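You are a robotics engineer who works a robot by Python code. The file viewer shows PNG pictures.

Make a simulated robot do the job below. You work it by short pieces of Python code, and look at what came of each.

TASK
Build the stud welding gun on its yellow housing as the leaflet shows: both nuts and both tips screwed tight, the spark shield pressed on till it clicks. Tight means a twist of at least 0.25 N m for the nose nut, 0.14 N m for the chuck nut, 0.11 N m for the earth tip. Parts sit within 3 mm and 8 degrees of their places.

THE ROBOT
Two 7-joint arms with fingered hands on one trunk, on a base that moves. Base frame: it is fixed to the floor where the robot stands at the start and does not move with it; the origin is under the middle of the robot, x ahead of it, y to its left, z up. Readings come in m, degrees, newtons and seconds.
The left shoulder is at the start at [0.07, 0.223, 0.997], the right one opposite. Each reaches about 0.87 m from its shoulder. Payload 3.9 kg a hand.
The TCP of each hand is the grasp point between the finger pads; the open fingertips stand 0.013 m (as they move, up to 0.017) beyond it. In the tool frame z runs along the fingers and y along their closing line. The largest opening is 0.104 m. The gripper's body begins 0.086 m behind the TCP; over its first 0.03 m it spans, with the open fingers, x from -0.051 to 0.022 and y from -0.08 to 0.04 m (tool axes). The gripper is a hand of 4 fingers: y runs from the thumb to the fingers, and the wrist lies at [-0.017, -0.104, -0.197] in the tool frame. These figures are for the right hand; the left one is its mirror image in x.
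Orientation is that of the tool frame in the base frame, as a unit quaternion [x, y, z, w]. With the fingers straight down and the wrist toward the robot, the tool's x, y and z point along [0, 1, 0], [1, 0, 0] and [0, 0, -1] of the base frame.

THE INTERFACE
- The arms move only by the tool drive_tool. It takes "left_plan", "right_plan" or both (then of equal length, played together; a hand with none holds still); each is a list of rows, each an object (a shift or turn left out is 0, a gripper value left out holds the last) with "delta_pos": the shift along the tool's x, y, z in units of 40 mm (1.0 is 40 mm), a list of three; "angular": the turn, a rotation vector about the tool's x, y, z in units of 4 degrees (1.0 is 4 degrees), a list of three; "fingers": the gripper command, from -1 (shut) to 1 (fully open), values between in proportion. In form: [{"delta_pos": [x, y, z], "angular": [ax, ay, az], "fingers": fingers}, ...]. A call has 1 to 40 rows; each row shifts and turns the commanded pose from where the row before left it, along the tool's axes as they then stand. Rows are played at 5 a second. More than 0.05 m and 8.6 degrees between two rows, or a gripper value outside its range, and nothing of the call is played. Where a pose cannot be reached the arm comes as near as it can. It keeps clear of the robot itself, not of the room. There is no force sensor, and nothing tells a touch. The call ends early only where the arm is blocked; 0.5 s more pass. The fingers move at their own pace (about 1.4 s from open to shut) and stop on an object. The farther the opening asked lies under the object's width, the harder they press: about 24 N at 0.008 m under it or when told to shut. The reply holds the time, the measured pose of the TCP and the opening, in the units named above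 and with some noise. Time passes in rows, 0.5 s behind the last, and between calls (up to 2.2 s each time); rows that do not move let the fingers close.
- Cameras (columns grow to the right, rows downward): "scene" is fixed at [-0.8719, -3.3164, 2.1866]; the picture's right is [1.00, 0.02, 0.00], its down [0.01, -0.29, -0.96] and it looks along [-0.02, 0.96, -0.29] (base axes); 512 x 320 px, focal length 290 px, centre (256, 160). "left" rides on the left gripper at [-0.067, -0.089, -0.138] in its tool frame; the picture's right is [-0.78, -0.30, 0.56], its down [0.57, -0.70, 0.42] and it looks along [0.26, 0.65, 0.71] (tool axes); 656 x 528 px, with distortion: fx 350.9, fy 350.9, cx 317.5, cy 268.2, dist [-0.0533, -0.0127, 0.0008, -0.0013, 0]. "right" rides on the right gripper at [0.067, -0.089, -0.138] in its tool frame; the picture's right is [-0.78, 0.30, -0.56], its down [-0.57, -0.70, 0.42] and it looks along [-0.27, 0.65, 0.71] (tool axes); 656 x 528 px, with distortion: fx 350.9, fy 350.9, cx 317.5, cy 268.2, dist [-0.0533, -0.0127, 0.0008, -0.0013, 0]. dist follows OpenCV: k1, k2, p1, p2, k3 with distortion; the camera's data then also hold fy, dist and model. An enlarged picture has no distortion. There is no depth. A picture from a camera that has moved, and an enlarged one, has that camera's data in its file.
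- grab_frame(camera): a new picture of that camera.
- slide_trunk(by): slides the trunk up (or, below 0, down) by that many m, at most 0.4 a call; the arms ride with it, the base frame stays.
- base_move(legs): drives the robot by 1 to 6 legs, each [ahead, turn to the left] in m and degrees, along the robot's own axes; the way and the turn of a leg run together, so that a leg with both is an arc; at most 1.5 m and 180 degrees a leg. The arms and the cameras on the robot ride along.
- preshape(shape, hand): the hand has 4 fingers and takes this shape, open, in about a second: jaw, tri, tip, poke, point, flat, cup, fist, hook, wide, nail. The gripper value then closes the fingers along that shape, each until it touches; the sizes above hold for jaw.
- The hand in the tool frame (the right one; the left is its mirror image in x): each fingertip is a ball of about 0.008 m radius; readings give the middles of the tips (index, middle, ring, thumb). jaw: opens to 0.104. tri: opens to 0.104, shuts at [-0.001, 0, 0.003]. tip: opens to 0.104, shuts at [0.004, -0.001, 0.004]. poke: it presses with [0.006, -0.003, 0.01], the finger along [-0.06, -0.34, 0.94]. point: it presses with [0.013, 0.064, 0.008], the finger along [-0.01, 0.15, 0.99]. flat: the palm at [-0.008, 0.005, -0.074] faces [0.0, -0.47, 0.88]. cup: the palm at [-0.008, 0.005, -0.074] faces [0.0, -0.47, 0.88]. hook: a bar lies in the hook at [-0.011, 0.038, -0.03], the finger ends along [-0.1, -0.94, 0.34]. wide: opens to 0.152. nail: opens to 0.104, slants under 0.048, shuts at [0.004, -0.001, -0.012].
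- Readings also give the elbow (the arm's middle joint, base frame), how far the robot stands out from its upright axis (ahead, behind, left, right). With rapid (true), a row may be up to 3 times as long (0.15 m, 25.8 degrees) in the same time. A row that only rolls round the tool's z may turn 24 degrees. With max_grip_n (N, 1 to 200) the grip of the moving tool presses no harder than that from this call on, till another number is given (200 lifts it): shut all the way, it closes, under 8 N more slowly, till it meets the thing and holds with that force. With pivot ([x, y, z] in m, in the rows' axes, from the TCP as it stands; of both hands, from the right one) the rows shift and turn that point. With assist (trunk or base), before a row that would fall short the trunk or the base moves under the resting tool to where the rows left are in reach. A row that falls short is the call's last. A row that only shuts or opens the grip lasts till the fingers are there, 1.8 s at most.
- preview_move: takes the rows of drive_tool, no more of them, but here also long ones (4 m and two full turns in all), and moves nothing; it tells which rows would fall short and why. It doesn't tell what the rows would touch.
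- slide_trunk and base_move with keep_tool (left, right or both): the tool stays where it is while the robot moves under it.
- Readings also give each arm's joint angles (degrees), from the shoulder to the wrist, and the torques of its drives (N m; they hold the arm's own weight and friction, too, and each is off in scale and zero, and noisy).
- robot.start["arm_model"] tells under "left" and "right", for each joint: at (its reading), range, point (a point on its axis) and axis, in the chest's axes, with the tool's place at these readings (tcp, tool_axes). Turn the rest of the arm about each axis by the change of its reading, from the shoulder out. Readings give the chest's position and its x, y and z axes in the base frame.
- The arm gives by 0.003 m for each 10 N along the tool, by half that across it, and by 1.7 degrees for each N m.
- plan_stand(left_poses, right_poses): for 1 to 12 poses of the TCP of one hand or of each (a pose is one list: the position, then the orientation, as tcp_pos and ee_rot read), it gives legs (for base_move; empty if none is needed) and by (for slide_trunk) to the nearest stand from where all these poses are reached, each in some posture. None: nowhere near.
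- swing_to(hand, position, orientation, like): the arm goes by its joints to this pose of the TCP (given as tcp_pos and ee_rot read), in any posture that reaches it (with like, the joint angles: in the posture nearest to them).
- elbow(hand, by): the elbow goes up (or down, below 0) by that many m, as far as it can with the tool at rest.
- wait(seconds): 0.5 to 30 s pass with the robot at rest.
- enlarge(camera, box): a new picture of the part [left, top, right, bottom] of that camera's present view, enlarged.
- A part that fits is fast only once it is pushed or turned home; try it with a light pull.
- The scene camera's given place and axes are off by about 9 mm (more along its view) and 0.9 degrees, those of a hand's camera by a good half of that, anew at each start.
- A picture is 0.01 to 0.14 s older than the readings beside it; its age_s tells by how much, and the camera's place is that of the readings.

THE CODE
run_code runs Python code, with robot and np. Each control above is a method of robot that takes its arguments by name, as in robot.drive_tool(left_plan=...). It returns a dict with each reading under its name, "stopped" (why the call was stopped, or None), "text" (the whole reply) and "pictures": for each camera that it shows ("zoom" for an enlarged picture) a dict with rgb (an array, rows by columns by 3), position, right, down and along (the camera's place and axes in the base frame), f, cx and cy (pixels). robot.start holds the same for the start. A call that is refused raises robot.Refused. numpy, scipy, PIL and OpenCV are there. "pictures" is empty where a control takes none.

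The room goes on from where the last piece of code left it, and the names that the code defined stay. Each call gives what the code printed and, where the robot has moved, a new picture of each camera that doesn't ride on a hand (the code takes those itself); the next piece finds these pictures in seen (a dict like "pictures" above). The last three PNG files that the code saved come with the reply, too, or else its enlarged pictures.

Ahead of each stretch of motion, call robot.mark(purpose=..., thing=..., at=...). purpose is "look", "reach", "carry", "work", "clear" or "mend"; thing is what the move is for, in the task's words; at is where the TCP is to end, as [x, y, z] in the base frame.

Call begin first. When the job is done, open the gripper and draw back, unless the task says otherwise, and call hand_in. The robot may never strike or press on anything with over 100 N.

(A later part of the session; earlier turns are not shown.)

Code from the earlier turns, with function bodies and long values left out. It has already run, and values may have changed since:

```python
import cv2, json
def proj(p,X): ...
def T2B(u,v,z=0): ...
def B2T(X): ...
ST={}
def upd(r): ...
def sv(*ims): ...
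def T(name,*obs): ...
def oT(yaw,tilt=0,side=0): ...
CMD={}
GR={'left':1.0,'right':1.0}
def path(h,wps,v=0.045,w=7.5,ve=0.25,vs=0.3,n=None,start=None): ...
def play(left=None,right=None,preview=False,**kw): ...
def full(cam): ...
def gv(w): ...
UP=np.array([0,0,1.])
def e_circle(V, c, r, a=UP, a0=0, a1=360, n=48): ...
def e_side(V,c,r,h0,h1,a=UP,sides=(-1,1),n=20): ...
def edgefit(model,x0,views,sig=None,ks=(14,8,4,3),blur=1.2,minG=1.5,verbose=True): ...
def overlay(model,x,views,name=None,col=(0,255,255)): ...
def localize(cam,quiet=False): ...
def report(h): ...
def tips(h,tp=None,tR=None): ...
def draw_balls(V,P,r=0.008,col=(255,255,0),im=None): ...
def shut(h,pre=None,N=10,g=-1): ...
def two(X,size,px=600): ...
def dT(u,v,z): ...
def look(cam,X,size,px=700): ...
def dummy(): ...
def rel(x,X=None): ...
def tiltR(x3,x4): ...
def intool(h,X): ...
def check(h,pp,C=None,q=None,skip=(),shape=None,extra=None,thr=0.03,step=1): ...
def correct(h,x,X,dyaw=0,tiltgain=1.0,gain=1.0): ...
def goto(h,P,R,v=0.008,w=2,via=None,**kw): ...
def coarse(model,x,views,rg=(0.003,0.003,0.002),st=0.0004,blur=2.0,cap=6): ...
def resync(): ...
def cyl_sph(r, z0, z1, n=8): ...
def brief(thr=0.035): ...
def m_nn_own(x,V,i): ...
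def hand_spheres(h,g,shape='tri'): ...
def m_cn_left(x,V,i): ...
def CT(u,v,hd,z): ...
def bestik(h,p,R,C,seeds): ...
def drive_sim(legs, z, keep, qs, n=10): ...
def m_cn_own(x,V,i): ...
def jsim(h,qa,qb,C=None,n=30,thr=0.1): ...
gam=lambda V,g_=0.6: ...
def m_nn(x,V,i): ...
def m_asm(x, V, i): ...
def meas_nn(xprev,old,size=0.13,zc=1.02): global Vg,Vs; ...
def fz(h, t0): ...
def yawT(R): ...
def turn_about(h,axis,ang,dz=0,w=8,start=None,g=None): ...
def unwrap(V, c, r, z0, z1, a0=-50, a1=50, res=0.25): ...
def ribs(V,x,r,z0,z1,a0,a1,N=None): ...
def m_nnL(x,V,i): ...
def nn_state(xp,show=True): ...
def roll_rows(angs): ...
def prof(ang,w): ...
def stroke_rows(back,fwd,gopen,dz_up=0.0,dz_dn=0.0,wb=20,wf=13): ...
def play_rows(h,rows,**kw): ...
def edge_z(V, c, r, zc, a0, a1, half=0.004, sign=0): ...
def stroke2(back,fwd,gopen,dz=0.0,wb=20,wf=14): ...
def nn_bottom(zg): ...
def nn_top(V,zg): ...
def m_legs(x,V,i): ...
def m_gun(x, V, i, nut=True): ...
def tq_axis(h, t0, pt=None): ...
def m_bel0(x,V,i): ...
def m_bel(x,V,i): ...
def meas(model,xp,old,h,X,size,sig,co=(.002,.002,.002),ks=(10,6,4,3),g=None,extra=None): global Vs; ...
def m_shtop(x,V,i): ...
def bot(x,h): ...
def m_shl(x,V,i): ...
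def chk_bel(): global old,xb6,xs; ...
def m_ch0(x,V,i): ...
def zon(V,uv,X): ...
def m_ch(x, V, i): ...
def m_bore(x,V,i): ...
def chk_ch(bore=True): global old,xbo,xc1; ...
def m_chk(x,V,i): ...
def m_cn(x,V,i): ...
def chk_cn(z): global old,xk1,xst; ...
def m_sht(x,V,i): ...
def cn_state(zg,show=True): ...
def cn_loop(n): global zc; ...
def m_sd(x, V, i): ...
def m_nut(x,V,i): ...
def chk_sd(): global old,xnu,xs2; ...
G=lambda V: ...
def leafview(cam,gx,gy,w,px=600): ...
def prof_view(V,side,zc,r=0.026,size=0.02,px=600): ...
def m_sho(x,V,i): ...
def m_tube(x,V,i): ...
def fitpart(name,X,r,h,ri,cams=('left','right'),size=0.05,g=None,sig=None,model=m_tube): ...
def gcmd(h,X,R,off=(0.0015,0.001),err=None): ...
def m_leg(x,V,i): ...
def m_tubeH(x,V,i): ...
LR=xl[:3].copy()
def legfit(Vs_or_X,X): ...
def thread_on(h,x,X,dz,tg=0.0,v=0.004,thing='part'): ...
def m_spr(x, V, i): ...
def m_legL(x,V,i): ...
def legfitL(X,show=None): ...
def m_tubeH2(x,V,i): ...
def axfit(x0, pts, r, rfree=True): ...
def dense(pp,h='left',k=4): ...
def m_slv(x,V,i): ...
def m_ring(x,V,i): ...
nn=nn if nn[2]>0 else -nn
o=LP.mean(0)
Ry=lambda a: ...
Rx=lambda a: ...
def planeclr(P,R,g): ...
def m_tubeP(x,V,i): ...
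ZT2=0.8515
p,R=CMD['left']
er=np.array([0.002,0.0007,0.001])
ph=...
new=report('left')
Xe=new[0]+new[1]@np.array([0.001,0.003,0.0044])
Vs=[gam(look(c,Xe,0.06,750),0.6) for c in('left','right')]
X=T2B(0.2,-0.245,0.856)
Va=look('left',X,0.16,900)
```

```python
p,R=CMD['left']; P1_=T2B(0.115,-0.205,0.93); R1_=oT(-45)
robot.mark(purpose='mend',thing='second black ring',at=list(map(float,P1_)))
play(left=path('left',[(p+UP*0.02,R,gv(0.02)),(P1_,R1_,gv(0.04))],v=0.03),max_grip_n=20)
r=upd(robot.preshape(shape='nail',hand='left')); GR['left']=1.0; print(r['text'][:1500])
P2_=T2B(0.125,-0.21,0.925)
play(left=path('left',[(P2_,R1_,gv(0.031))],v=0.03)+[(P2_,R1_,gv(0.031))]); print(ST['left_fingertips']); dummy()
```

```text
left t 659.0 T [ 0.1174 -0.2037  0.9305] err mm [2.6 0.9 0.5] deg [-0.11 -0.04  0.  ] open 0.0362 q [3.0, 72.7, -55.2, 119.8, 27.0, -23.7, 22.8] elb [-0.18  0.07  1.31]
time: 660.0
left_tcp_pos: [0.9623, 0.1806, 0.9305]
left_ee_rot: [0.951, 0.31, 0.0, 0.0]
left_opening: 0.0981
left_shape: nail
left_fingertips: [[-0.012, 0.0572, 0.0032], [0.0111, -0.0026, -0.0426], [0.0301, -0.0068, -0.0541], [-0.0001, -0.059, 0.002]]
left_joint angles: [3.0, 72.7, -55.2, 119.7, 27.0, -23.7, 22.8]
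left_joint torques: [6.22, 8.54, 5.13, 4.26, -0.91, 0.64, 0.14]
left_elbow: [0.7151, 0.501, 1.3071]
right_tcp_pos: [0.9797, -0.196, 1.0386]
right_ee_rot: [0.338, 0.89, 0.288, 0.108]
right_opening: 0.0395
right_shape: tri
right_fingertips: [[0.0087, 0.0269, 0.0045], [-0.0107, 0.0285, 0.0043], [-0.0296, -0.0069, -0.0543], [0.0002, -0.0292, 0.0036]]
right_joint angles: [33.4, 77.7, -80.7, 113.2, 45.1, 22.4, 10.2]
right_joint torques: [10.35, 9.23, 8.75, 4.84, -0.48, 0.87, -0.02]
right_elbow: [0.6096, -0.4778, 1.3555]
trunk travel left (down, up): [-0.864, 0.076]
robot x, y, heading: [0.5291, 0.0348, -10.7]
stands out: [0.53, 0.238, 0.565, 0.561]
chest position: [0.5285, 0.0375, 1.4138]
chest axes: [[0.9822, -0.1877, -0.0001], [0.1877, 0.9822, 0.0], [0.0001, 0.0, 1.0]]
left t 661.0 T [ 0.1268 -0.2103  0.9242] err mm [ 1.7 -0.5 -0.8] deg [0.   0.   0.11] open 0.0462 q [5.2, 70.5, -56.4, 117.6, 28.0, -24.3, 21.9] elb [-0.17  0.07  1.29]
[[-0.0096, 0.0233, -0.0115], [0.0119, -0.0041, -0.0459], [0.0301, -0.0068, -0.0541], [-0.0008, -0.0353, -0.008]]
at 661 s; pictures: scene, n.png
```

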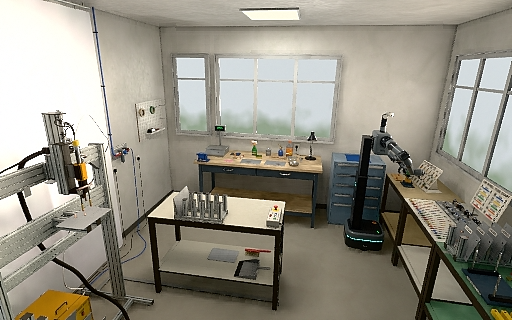

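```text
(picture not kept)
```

```python
localize('left'); localize('right'); new=report('left'); tp=tips('left')
Vs=[gam(look(c,new[0],0.1,900),0.6) for c in('left','right')]
sv(('a.png',np.hstack([draw_balls(V,tp,0.0065) for V in Vs])),('b.png',look('left',T2B(0.2,-0.245,0.856),0.12,700)['rgb']))
```

```text
loc l661.0 112 rms 0.53 [ 0.24 -0.16  1.26] [ 0.087 -0.025  0.077]
loc r661.0 158 rms 0.40 [ 0.06  0.88 -0.14] [-0.062 -0.055  0.053]
left true-cmd mm [3.  0.2 0.2] deg [ 0.06 -0.02  0.1 ]
at 661 s; pictures: a.png, b.png
```

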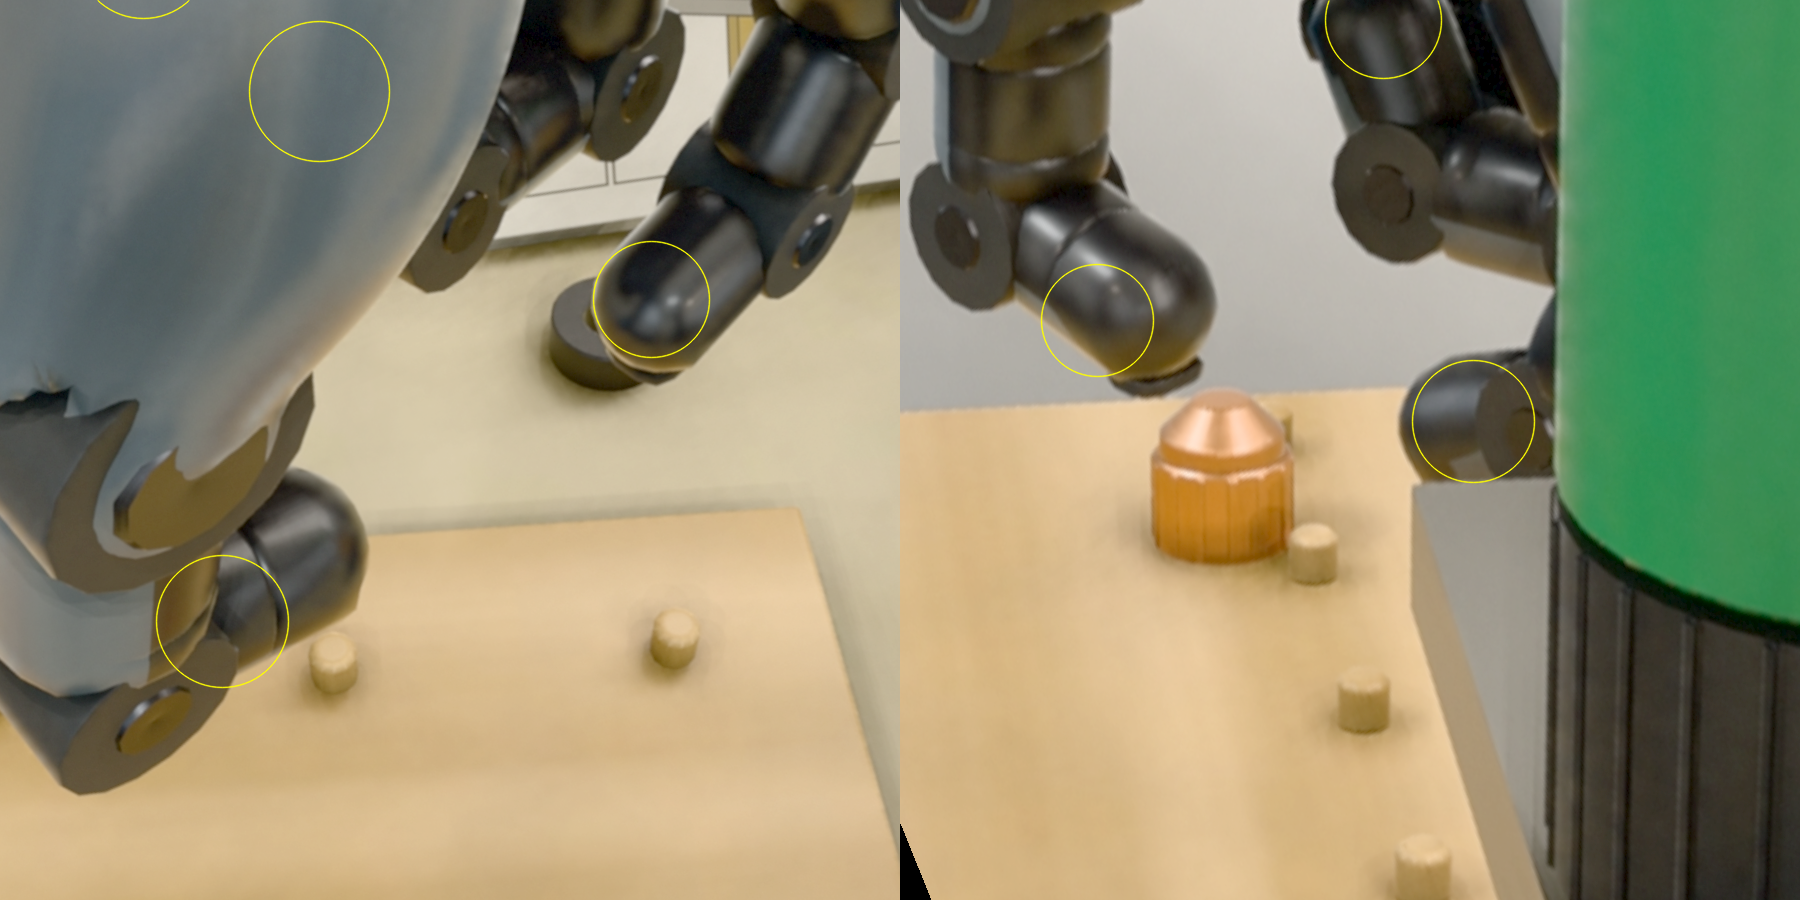

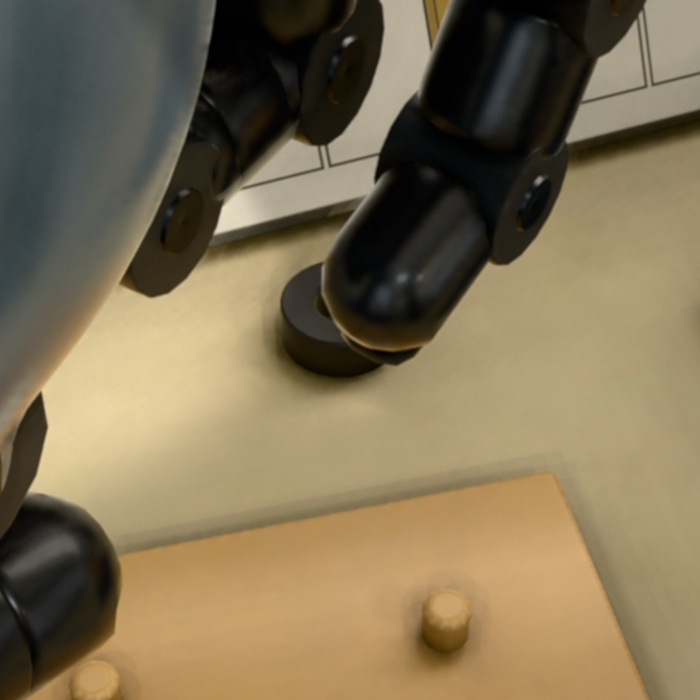

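```python
r=upd(robot.wait(seconds=0.5)); print(ST['left_fingertips'],ST['left_opening'])
localize('left'); localize('right'); new=report('left'); tp=tips('left')
VT=[gam(look(c,tp[3],0.04,600),0.5) for c in('left','right')]; VI=[gam(look(c,tp[0],0.04,600),0.5) for c in('left','right')]
def axes(V,X,im):
    for k,col in zip(range(3),[(255,0,0),(0,255,0),(0,128,255)]):
        a,b=proj(V,[X,X+new[1][:,k]*0.01]); cv2.line(im,tuple(np.int32(a)),tuple(np.int32(b)),col,1,cv2.LINE_AA)
    return im
sv(('c.png',np.vstack([np.hstack([axes(V,X,draw_balls(V,[X],0.008)) for V in VV_]) for VV_,X in((VT,tp[3]),(VI,tp[0]))])))
```

```text
[[-0.0082, 0.0199, -0.0114], [0.0119, -0.0041, -0.0459], [0.0306, -0.007, -0.055], [-0.001, -0.0256, -0.0128]] 0.0307
loc l661.9 120 rms 0.51 [ 0.21 -0.06  1.19] [ 0.078 -0.034  0.066]
loc r661.9 155 rms 0.38 [ 0.    0.9  -0.05] [-0.064 -0.054  0.049]
left true-cmd mm [2.9 0.2 0.1] deg [ 0.03 -0.02  0.09]
at 662 s; pictures: scene, c.png
```

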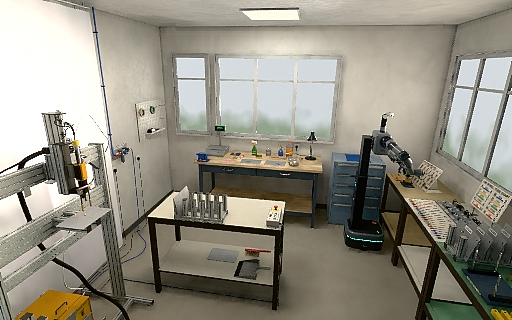

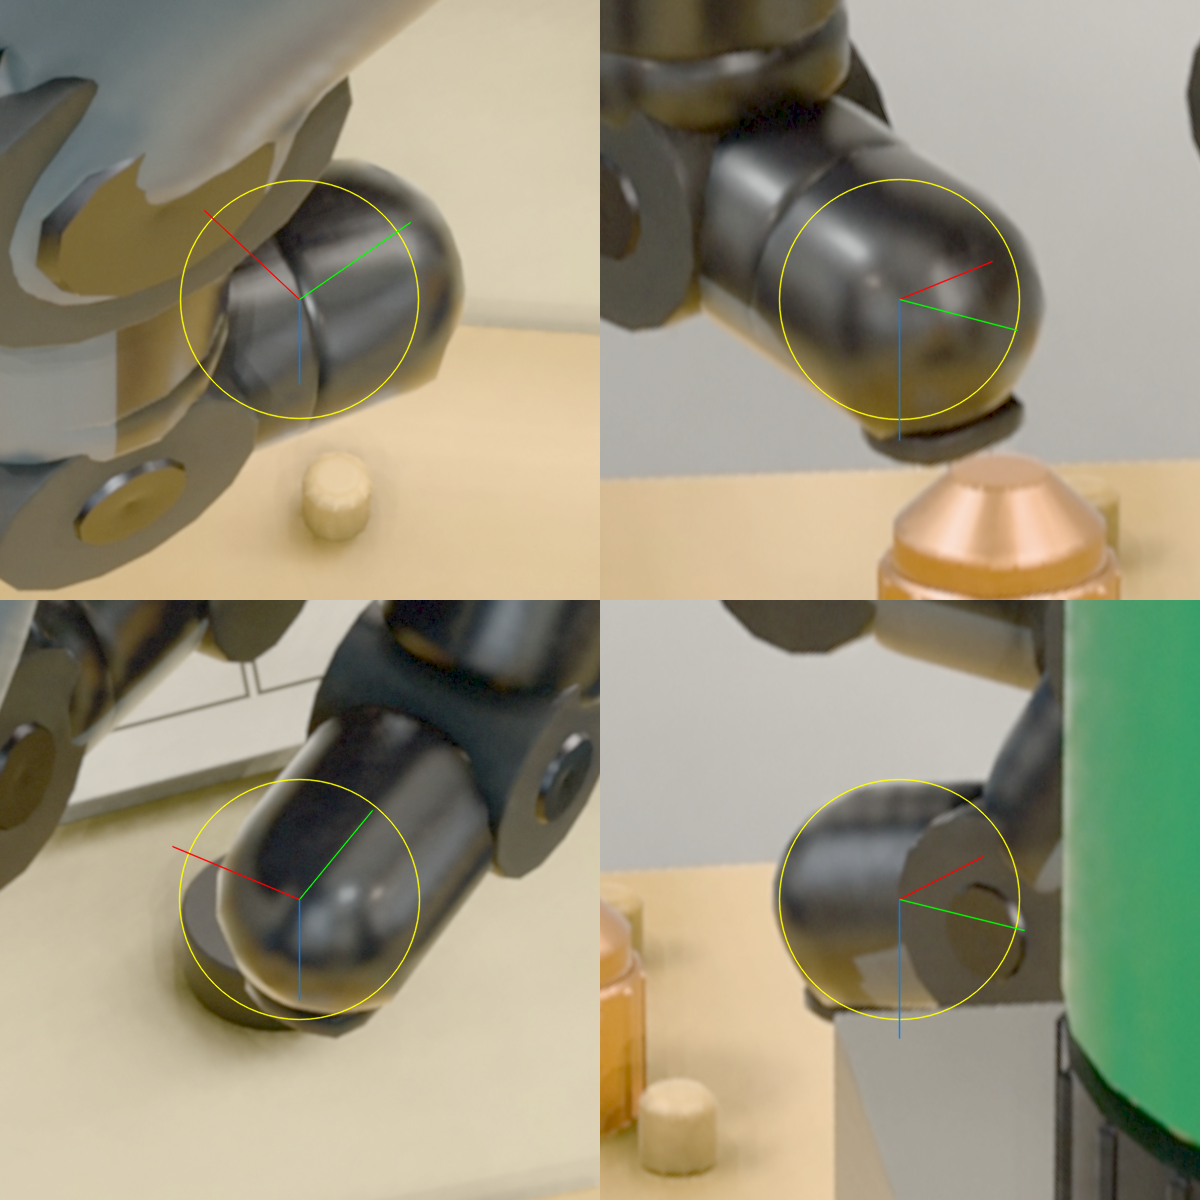

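```python
V=gam(look('left',T2B(0.208,-0.245,0.857),0.05,700),0.6)
def m_t2(x,V,i):
    c=x[:3]; r,h,ri=x[3:6]; return [e_circle(V,c,r-0.0002,UP,-160,-80,16),e_circle(V,c-UP*h,r,UP,-80,30,24)]
x0=np.r_[T2B(0.2085,-0.2455,0.8595),0.0105,0.008,0.0045]; x0=coarse(m_t2,x0,[V],rg=(.005,.005,0)); xk=edgefit(m_t2,x0,[V],sig=[.003,.003,.00005,.00005,.00005,.00005],ks=(8,4,3)); print(B2T(xk[:3]).round(4),(xk[:3]-o)@nn)
sv(('d.png',overlay(m_t2,xk,[V])))
NS=hand_spheres('left',gv(0.03)).copy(); NS[0]=(-0.0082,0.020,-0.0114,0.008); NS[1]=(-0.010,0.036,-0.016,0.011); NS[2]=(-0.011,0.043,-0.042,0.012)
NS[4]=(0.012,-0.004,-0.046,0.009); NS[5]=(0.012,0.012,-0.032,0.011); NS[6]=(0.012,0.034,-0.043,0.012); NS[11]=(-0.001,-0.024,-0.0125,0.0095); NS[12]=(-0.001,-0.040,-0.021,0.013); NS[13]=(-0.003,-0.040,-0.05,0.015)
NC=np.array([-0.0046,-0.0015,-0.0027])     # between the nail tips, at their underside
_hs_old=hand_spheres
def hand_spheres(h,g,shape='tri'): return NS if (h=='left' and ST.get('left_shape')=='nail') else _hs_old(h,g,shape)
for yaw in (-85,-92,-100,-108):
  for side in (0,6):
    R=oT(yaw)@Ry(side); P=xk[:3]*[1,1,0]+UP*(ZT2+0.004)-R@NC
    pp=path('left',[(P+UP*0.07,R),(P,R)]); check('left',pp,skip=('table','leaflet','rib'),thr=None); print(yaw,side,planeclr(P,R,gv(0.03)),brief(0.025))
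```

```text
fit inliers 0.55 med px 0.32
[ 0.2083 -0.2453  0.8595] 0.026400351076536113
-85 0 {5: 14, 8: 10, 9: -1, 10: 2} ({'leaflet': (-9, 'hand9')}, True, 27)
-85 6 {9: 4, 10: 9} ({'leaflet': (-3, 'hand9')}, True, 27)
-92 0 {8: 10, 9: 0, 10: 6, 11: 14, 12: 13} ({'leaflet': (-8, 'hand9')}, True, 27)
-92 6 {9: 6, 10: 12} ({'leaflet': (-2, 'hand9')}, True, 27)
-100 0 {8: 10, 9: 3, 10: 10, 11: 11, 12: 8} ({'leaflet': (-5, 'hand9'), 'board': (23, 'hand1')}, True, 27)
-100 6 {9: 8, 11: 12, 12: 10} ({'leaflet': (0, 'hand9'), 'board': (22, 'hand1'), 'plate': (24, 'hand2')}, True, 27)
-108 0 {8: 11, 9: 6, 11: 9, 12: 4} ({'leaflet': (-4, 'hand12'), 'board': (18, 'hand1'), 'plate': (25, 'hand2')}, True, 27)
-108 6 {9: 11, 11: 10, 12: 6} ({'leaflet': (-2, 'hand12'), 'board': (17, 'hand1'), 'plate': (24, 'hand2')}, True, 27)
at 662 s; pictures: d.png
```

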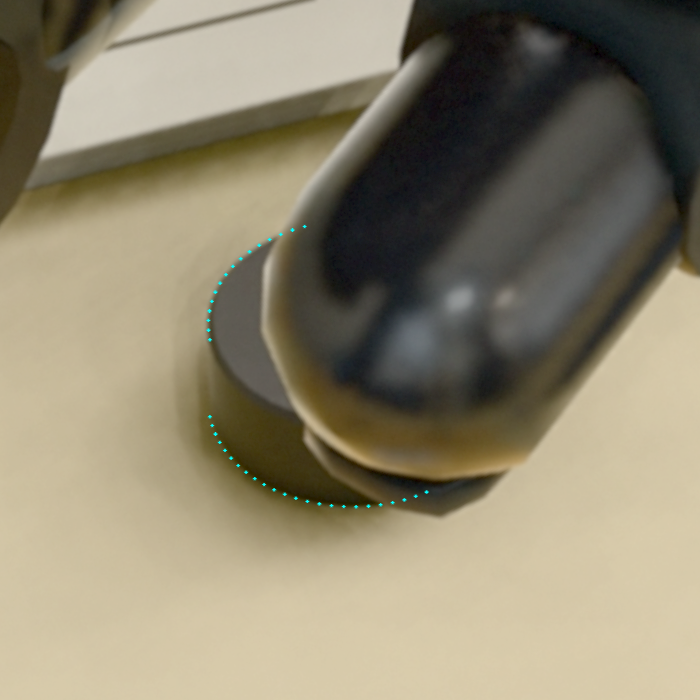

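```python
Rn=oT(-100)@Ry(5)@Rx(-1.2); Pn=xk[:3]*[1,1,0]+UP*(ZT2+0.004)-Rn@NC; er=np.array([0.0035,-0.0003,0.0012])
Ph=Pn+UP*0.007-er
pb=path('left',[(T2B(0.185,-0.232,0.905),oT(-88)@Ry(4)),(Ph+UP*0.018,Rn),(Ph,Rn)],v=0.03,ve=0.2)
check('left',dense([(a+er,b,c) for a,b,c in pb]),skip=('table','leaflet','rib'),thr=None); print(len(pb),brief(0.025),[min(planeclr(a+er,b,c).values(),default=99) for a,b,c in pb])
if check.ok and min(v[0] for k,v in check.res.items() if k!='leaflet')>0.004:
    robot.mark(purpose='mend',thing='second black ring',at=list(map(float,Ph)))
    play(left=pb); print(ST['left_fingertips'])
dummy()
```

```text
11 ({'leaflet': (3, 'hand9'), 'board': (24, 'hand1')}, True, 27) [99, 99, 99, 99, 99, 99, 99, 99, 99, 14, 11]
left t 664.5 T [ 0.2099 -0.2476  0.857 ] err mm [ 0.7  0.2 -2. ] deg [ 0.03 -0.21 -0.19] open 0.0309 q [44.5, 50.2, -78.0, 77.5, 116.5, -41.1, -91.8] elb [-0.01 -0.02  1.28]
[[-0.0084, 0.022, -0.0121], [0.0115, -0.0029, -0.046], [0.0307, -0.007, -0.0546], [-0.0011, -0.0243, -0.0122]]
at 665 s; pictures: scene, n.png
```

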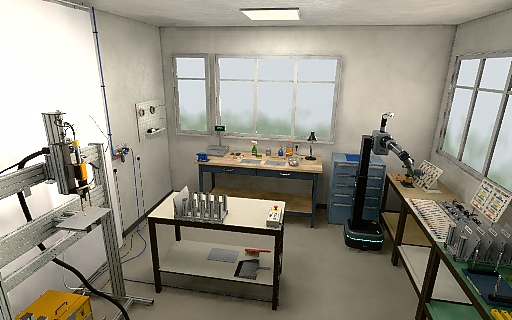

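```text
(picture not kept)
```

```python
localize('left'); new=report('left'); V=gam(look('left',xk[:3],0.07,850),0.55)
xk=edgefit(m_tubeP,xk,[V],sig=[.003,.003,.00005,.00005,.00005,.00005],ks=(14,8,4,3)); print(B2T(xk[:3]).round(4),'ring in tool',(intool('left',xk[:3])*1000).round(1)); nc=new[0]+new[1]@NC; print('nail centre - ring',((B2T(nc)-B2T(xk[:3]))*1000).round(1))
sv(('e.png',draw_balls(V,tips('left')[[0,3]],0.0065,im=overlay(m_tubeP,xk,[V]))))
```

```text
loc l664.5 43 rms 0.62 [ 1.29 -1.66  1.03] [-0.041  0.024  0.147]
left true-cmd mm [ 3.1 -1.  -0.4] deg [-0.05 -0.09  0.08]
fit inliers 0.61 med px 0.21
[ 0.2081 -0.2455  0.8595] ring in tool [-4.8 -2.1 -1.4]
nail centre - ring [-0.1 -0.5  1.4]
at 665 s; pictures: e.png
```

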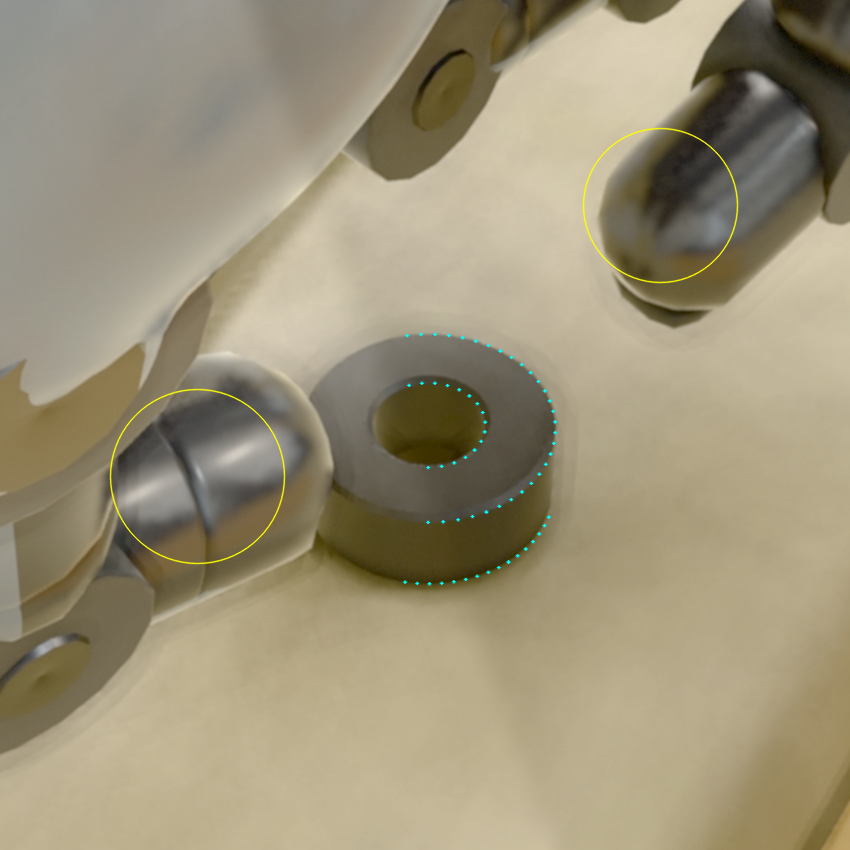

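```python
p,R=CMD['left']; p=p.copy(); d_=R@np.array([0,-0.001,0]); Pg=p+d_-UP*0.0058
robot.mark(purpose='mend',thing='second black ring',at=list(map(float,Pg)))
t0=np.array(ST['left_joint torques'])
r=shut('left',[(p+d_-UP*0.002,R,gv(0.027)),(p+d_-UP*0.0045,R,gv(0.027)),(Pg,R,gv(0.027))],N=8); print(fz('left',t0)); dummy()
```

```text
left t 666.6 T [ 0.2118 -0.2462  0.8532] err mm [ 2.4  0.4 -0. ] deg [-0.07 -0.07  0.03] open 0.0136 q [44.1, 49.2, -77.6, 75.9, 116.6, -41.4, -92.7] elb [-0.01 -0.02  1.28]
tips [[-8.2, 12.3, -11.6], [10.6, -3.2, -48.5], [29.4, -7.3, -56.8], [-1.0, -18.2, -13.3]]
[0.2 0.4 1.9]
at 667 s; pictures: scene, n.png
```

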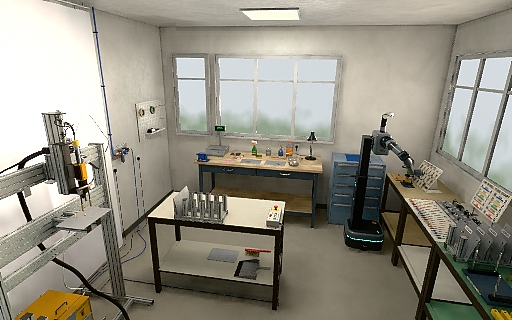

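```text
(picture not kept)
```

```python
localize('left'); new=report('left'); V=gam(look('left',xk[:3],0.05,850),0.5)
nc=new[0]+new[1]@NC; print('nail centre - ring',((B2T(nc)-B2T(xk[:3]))*1000).round(1))
sv(('f.png',draw_balls(V,tips('left')[[0,3]],0.0065,im=overlay(m_tubeP,xk,[V]))))
```

```text
loc l666.6 53 rms 0.69 [ 1.21 -1.14  0.69] [-0.037 -0.037  0.078]
left true-cmd mm [ 4.1 -1.3  0.3] deg [-0.01 -0.15  0.13]
nail centre - ring [ 1.1  0.3 -3.7]
at 667 s; pictures: f.png
```

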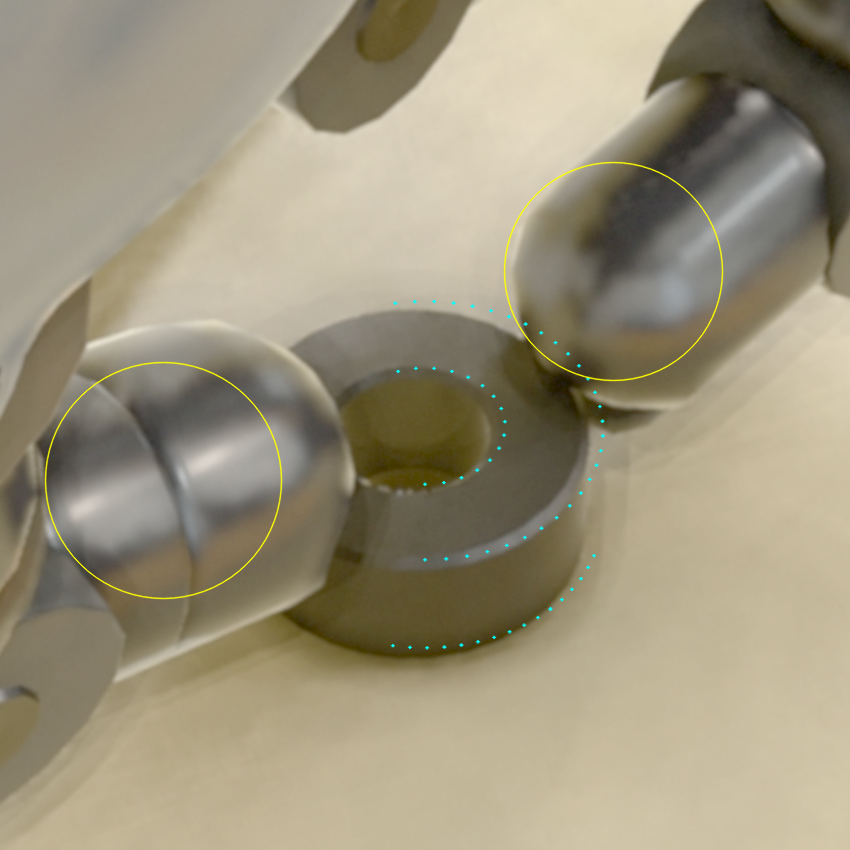

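```python
p,R=CMD['left']; p=p.copy()
robot.mark(purpose='mend',thing='second black ring',at=list(map(float,p+UP*0.024)))
play(left=[(p+UP*z,R,-1) for z in (0.003,0.009,0.017,0.024)]); print(ST['left_fingertips']); dummy()
```

```text
left t 667.7 T [ 0.2091 -0.2477  0.876 ] err mm [-0.5 -0.7 -1.2] deg [ 0.03 -0.2  -0.07] open 0.0111 q [45.3, 53.2, -78.0, 82.2, 115.3, -40.8, -88.7] elb [-0.01 -0.01  1.3 ]
[[-0.0075, 0.0116, -0.011], [0.0111, -0.0024, -0.0568], [0.0305, -0.0056, -0.0642], [-0.0003, -0.018, -0.0137]]
at 668 s; pictures: scene, n.png
```

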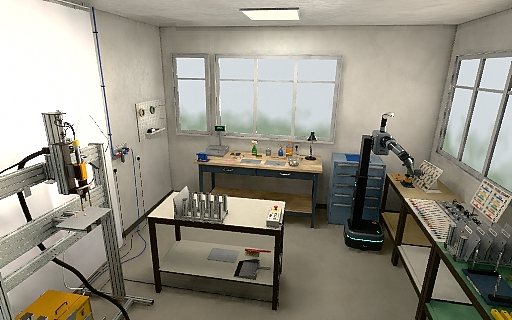

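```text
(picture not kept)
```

```python
old=new; localize('left'); new=report('left'); xk0=np.r_[xk[:3]+dT(-0.3,0.8,0)+(new[0]-old[0]),xk[3:]]; V=gam(look('left',xk0[:3],0.05,850),0.5)
sv(('g.png',draw_balls(V,tips('left')[[0,3]],0.0065,im=overlay(m_tubeP,xk0,[V]))))
```

```text
loc l667.7 49 rms 0.74 [ 0.36 -0.3  -0.36] [ 0.03  -0.038  0.062]
left true-cmd mm [ 2.6 -1.8  0.1] deg [-0.02 -0.25  0.06]
at 668 s; pictures: g.png
```

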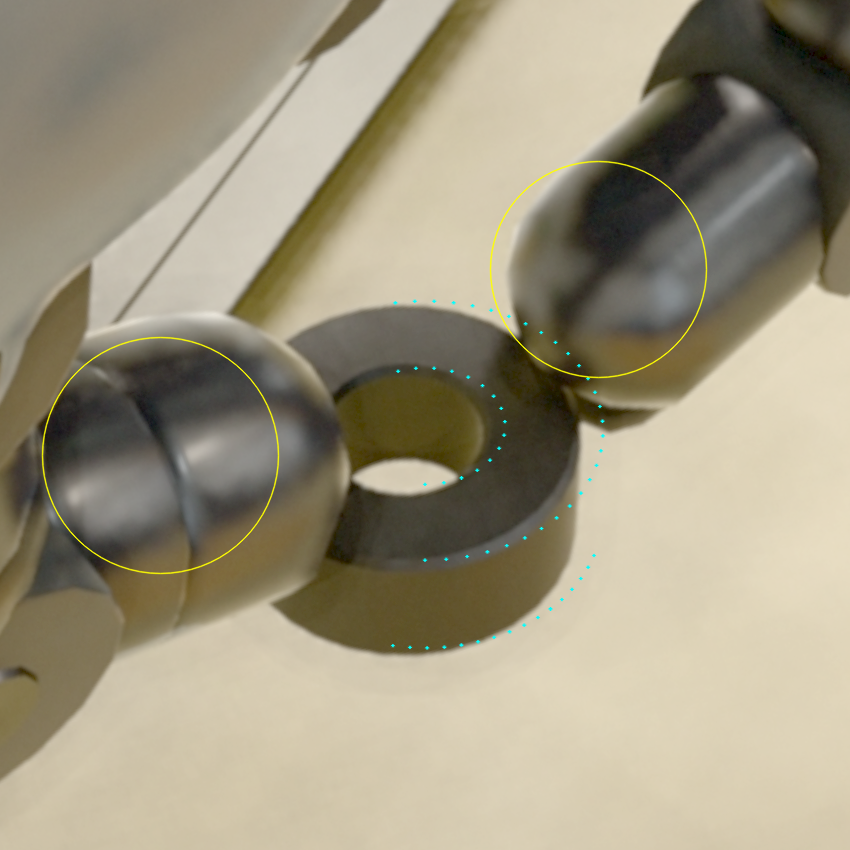

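```python
V0_=V; r=upd(robot.wait(seconds=2.0)); print(ST['left_fingertips'],ST['left_opening'])
localize('left'); new=report('left'); V=gam(look('left',xk0[:3],0.05,850),0.5)
sv(('h.png',np.hstack([V0_['rgb'],V['rgb']])))
```

```text
[[-0.0075, 0.0116, -0.011], [0.0111, -0.0024, -0.0568], [0.0305, -0.0056, -0.0642], [-0.0003, -0.018, -0.0137]] 0.0111
loc l669.7 50 rms 0.76 [ 0.37 -0.3  -0.33] [ 0.037 -0.03   0.054]
left true-cmd mm [ 2.5 -1.6 -0.4] deg [-0.03 -0.15  0.1 ]
at 670 s; pictures: scene, h.png
```

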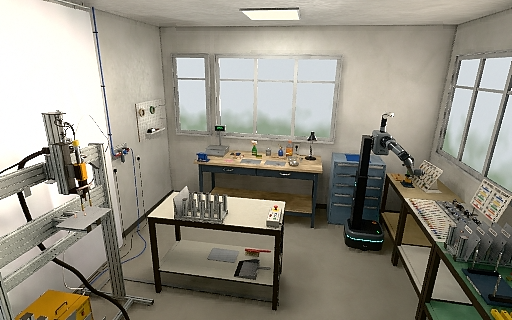

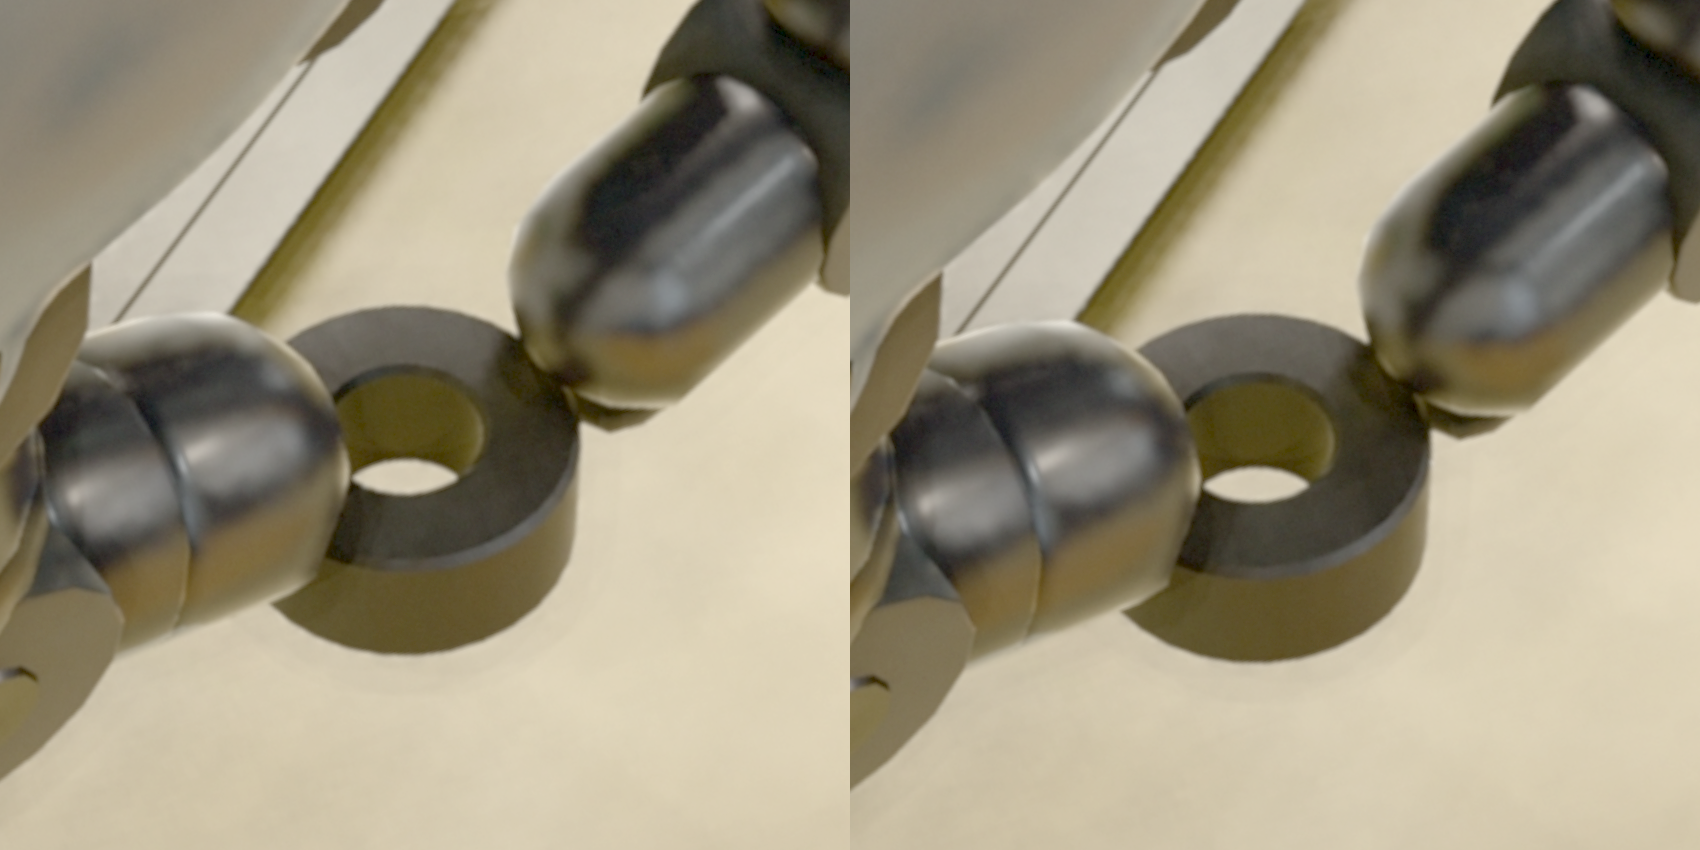

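```python
p,R=CMD['left']; p=p.copy(); RT=np.array([-0.0045,-0.003,0.0015]); er=np.array([0.002,0.0005,0])
Rp=oT(-35)@Ry(5)@Rx(-1.2); Pp=LR+UP*0.0055-Rp@RT-er
pb=path('left',[(p+UP*0.05,R),(T2B(0.212,-0.265,1.02),oT(-75)@Ry(5)@Rx(-1.2)),(T2B(0.212,-0.33,1.068),oT(-55)@Ry(5)@Rx(-1.2)),(T2B(0.195,-0.43,1.073),Rp),(Pp+UP*0.008+dT(4,0,0),Rp),(Pp,Rp)],v=0.033,ve=0.2)
ex=cyl_sph(0.0105,-0.0095,0.0025); ex[:,:2]+=RT[:2]
check('left',dense([(a+er,b,c) for a,b,c in pb]),skip=('table','leaflet','rib'),extra=ex,thr=None); print(len(pb),brief(0.025),min(min(planeclr(a+er,b,c).values(),default=99) for a,b,c in pb))
r=play(left=pb,preview=True)
if check.ok and min(v[0] for k,v in check.res.items() if k!='leaflet')>0.003 and 'every row' in r['text']:
    robot.mark(purpose='carry',thing='second black ring',at=list(map(float,Pp)))
    play(left=pb); print(ST['left_fingertips'])
dummy()
```

```text
16 ({'leaflet': (17, 'hand9'), 'legR': (4, 'part'), 'chuck': (20, 'hand12'), 'shield': (24, 'hand11'), 'stackR': (22, 'part')}, True, 18) 99
16 every row is in reach
left fingertips at the last pose, as now bent (base frame): [[0.948, -0.087, 1.071], [0.949, -0.067, 1.118], [0.959, -0.052, 1.127], [0.933, -0.061, 1.073]]
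left t 673.3 T [ 0.1419 -0.4555  1.0601] err mm [ 0.5  1.2 -0.6] deg [ 0.06  0.05 -0.21] open 0.0111 q [46.5, 43.6, -81.7, 126.2, 13.5, -70.9, 65.7] elb [ 0.01 -0.05  1.27]
[[-0.0075, 0.0116, -0.011], [0.0111, -0.0024, -0.0568], [0.0302, -0.0046, -0.0636], [-0.0008, -0.0174, -0.0129]]
at 673 s; pictures: scene, n.png
```

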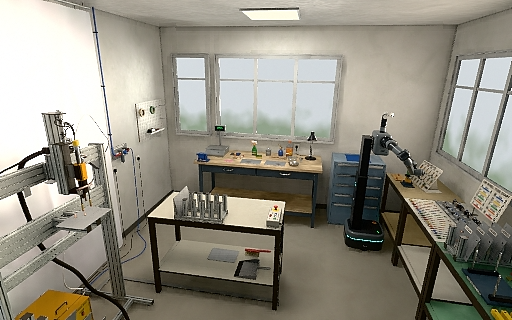

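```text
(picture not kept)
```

```python
localize('left'); localize('right'); new=report('left'); Vs=[gam(V,0.6) for V in two(LR+UP*0.006,0.06,750)]
x=np.r_[new[0]+new[1]@RT,0,0,0.0105,0.008,0.0045]
sv(('a.png',overlay(lambda y,V,i:m_ring(y,V,i)+m_leg(np.r_[LR,0,0],V,i),x,Vs)))
```

```text
loc l673.3 61 rms 0.61 [ 0.27 -0.67  0.93] [ 0.031 -0.016  0.11 ]
loc r673.3 138 rms 0.37 [ 0.09  0.81 -0.19] [-0.057 -0.065  0.061]
left true-cmd mm [1.2 1.6 1.2] deg [ 0.14 -0.01 -0.1 ]
at 673 s; pictures: a.png
```

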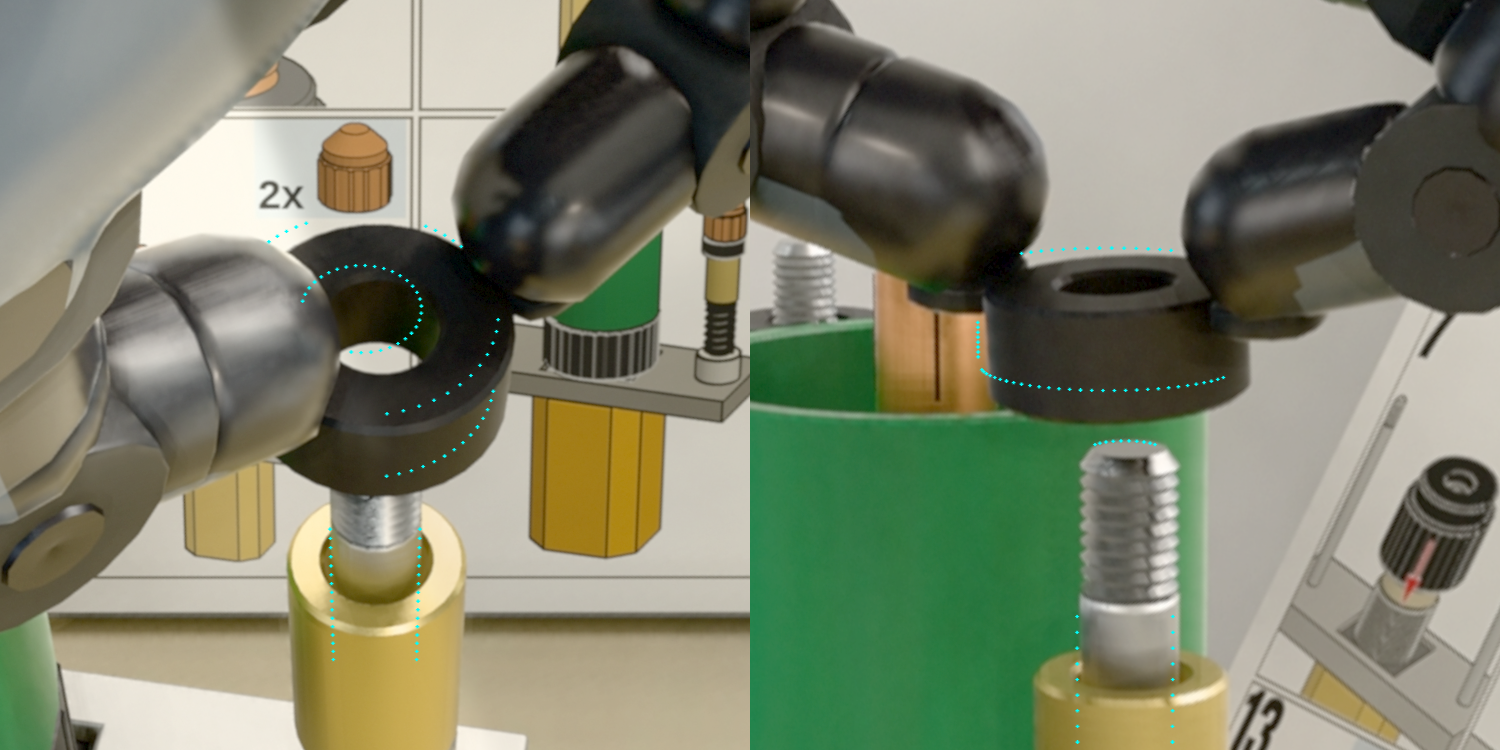

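```python
def m_ringN(x,V,i):
    a=tiltR(x[3],x[4])[:,2]; c=x[:3]; r,h,ri=x[5:8]; t=c+a*h
    if V['cam']=='left': return [e_circle(V,t,ri+0.0001,a,-30,40,8),e_circle(V,t,r-0.0002,a,140,215,12),e_circle(V,c+a*0.0003,r,a,-45,85,24)]+e_side(V,c,r,h*0.1,h*0.9,a,sides=(1,),n=10)
    return [e_circle(V,c,r-0.0002,a,-80,80,30)]+e_side(V,c,r,h*0.1,h*0.6,a,n=10)+[e_circle(V,t,r-0.0003,a,150,225,14)]
def m_legT(x,V,i):
    a=tiltR(x[3],x[4])[:,2]; c=x[:3]
    if V['cam']=='right': return e_side(V,c,0.0039,-0.018,-0.0135,a,n=10)+[e_circle(V,c,0.0028,a,120,240,10)]
    return e_side(V,c,0.0039,-0.0135,-0.009,a,n=10)
Xt=T('top',(Vs[0],376,327),(Vs[1],367,283))
x=np.r_[Xt-UP*0.008,0,-0.05,0.0105,0.008,0.0045]
x=edgefit(m_ringN,x,Vs,sig=[.002,.002,.002,.08,.08,0,0,0],ks=(8,5,3))
y=edgefit(m_legT,np.r_[LR+dT(0.35,0,0),0,0],Vs,sig=[.002,.002,.0002,.001,.001],ks=(5,3)); LR2=y[:3]; print(B2T(LR2).round(4)); rel(x,LR2); print('in tool',(intool('left',x[:3])*1000).round(1))
sv(('b.png',overlay(lambda z,V,i:m_ringN(z,V,i)+m_legT(y,V,i),x,Vs)))
```

```text
top [ 0.9422 -0.074   1.0665] T [ 0.138 -0.458  1.066] [0.0004 0.0004]
fit inliers 0.54 med px 0.27
fit inliers 0.50 med px 0.47
[ 0.139  -0.4579  1.0532]
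part-target T mm [-1.1 -0.1  5.2] tilt [-4.4 -4.6]
in tool [-5.3 -2.2  2.9]
at 673 s; pictures: b.png
```

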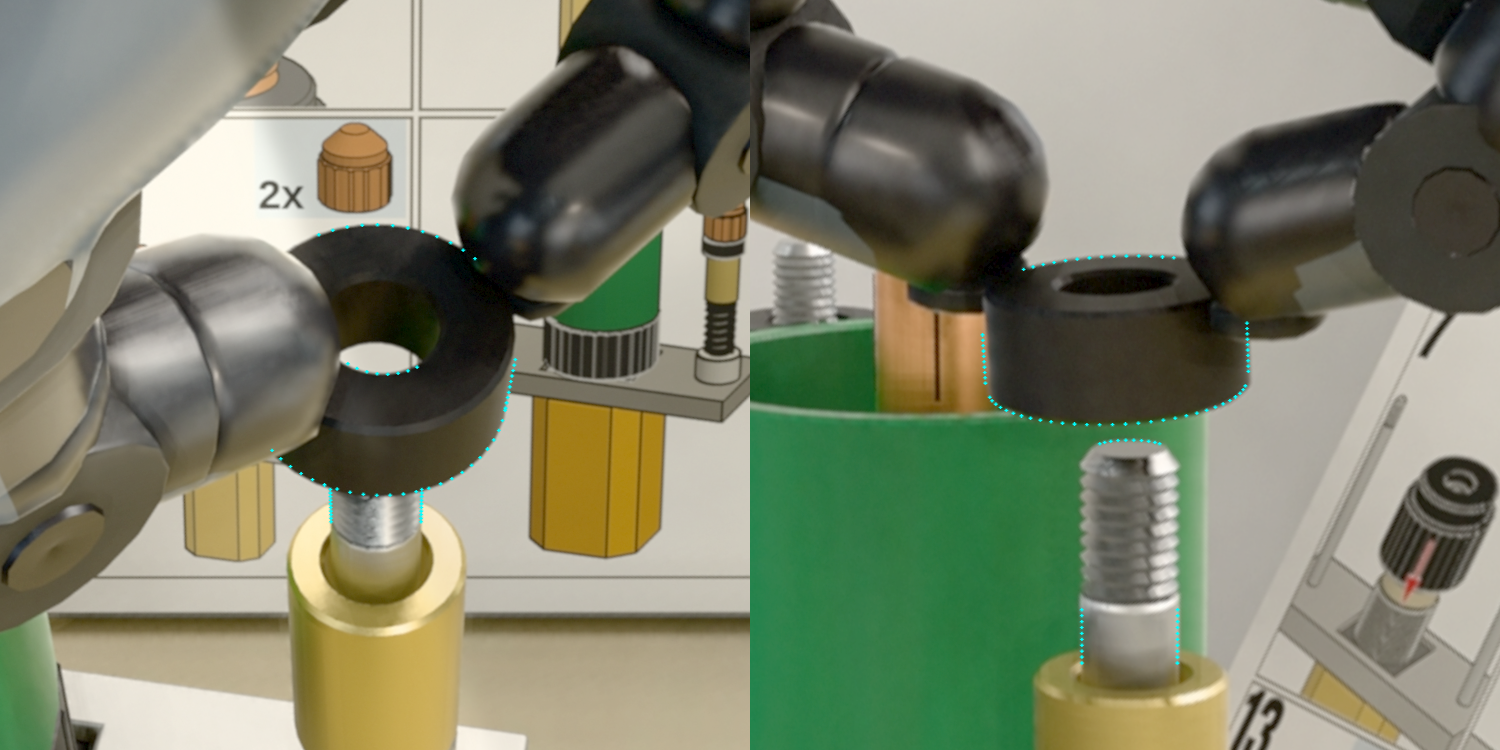

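```python
LR=LR2.copy()
P_,R_=correct('left',x,LR+UP*0.0022,tiltgain=0.85)
robot.mark(purpose='carry',thing='second black ring',at=list(map(float,P_)))
goto('left',P_,R_,w=2.5); old=new; print(ST['left_fingertips']); dummy()
```

```text
left t 674.3 T [ 0.1427 -0.4561  1.0578] err mm [-0.2  0.4  0.7] deg [ 0.22 -0.17 -0.17] open 0.0111 q [44.9, 45.5, -79.6, 126.0, 16.8, -65.5, 65.4] elb [-0.   -0.04  1.27]
[[-0.0075, 0.0116, -0.011], [0.0111, -0.0024, -0.0568], [0.0302, -0.0046, -0.0636], [-0.0008, -0.0174, -0.0129]]
at 674 s; pictures: scene, n.png
```

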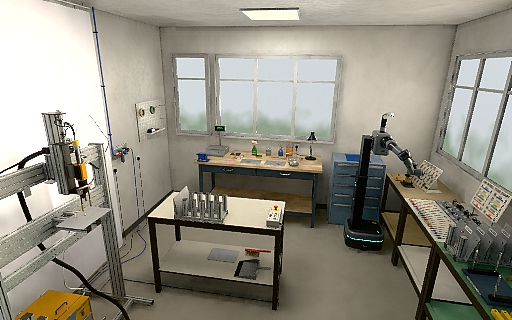

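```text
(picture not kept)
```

```python
x,new=meas(m_ringN,x,old,'left',LR+UP*0.004,0.06,[.002,.002,.002,.05,.05,0,0,0],co=(.001,.001,.001),ks=(6,4,3),g=0.6,extra=lambda V,i:m_legT(np.r_[LR,0,0],V,i)); rel(x,LR)
```

```text
loc l674.3 59 rms 0.66 [ 1.24 -0.09 -0.8 ] [0.062 0.059 0.111]
loc r674.3 141 rms 0.44 [-0.05  0.86 -0.07] [-0.068 -0.053  0.046]
left true-cmd mm [1.  0.8 1. ] deg [ 0.17 -0.19 -0.08]
fit inliers 0.59 med px 0.39
part-target T mm [-0.000e+00 -7.000e-01  1.055e+03] tilt [-1.4 -1.1]
in tool [-5.2 -2.2  3.1]
part-target T mm [-0.  -0.7  1.8] tilt [-1.4 -1.1]
at 674 s; pictures: a.png
```

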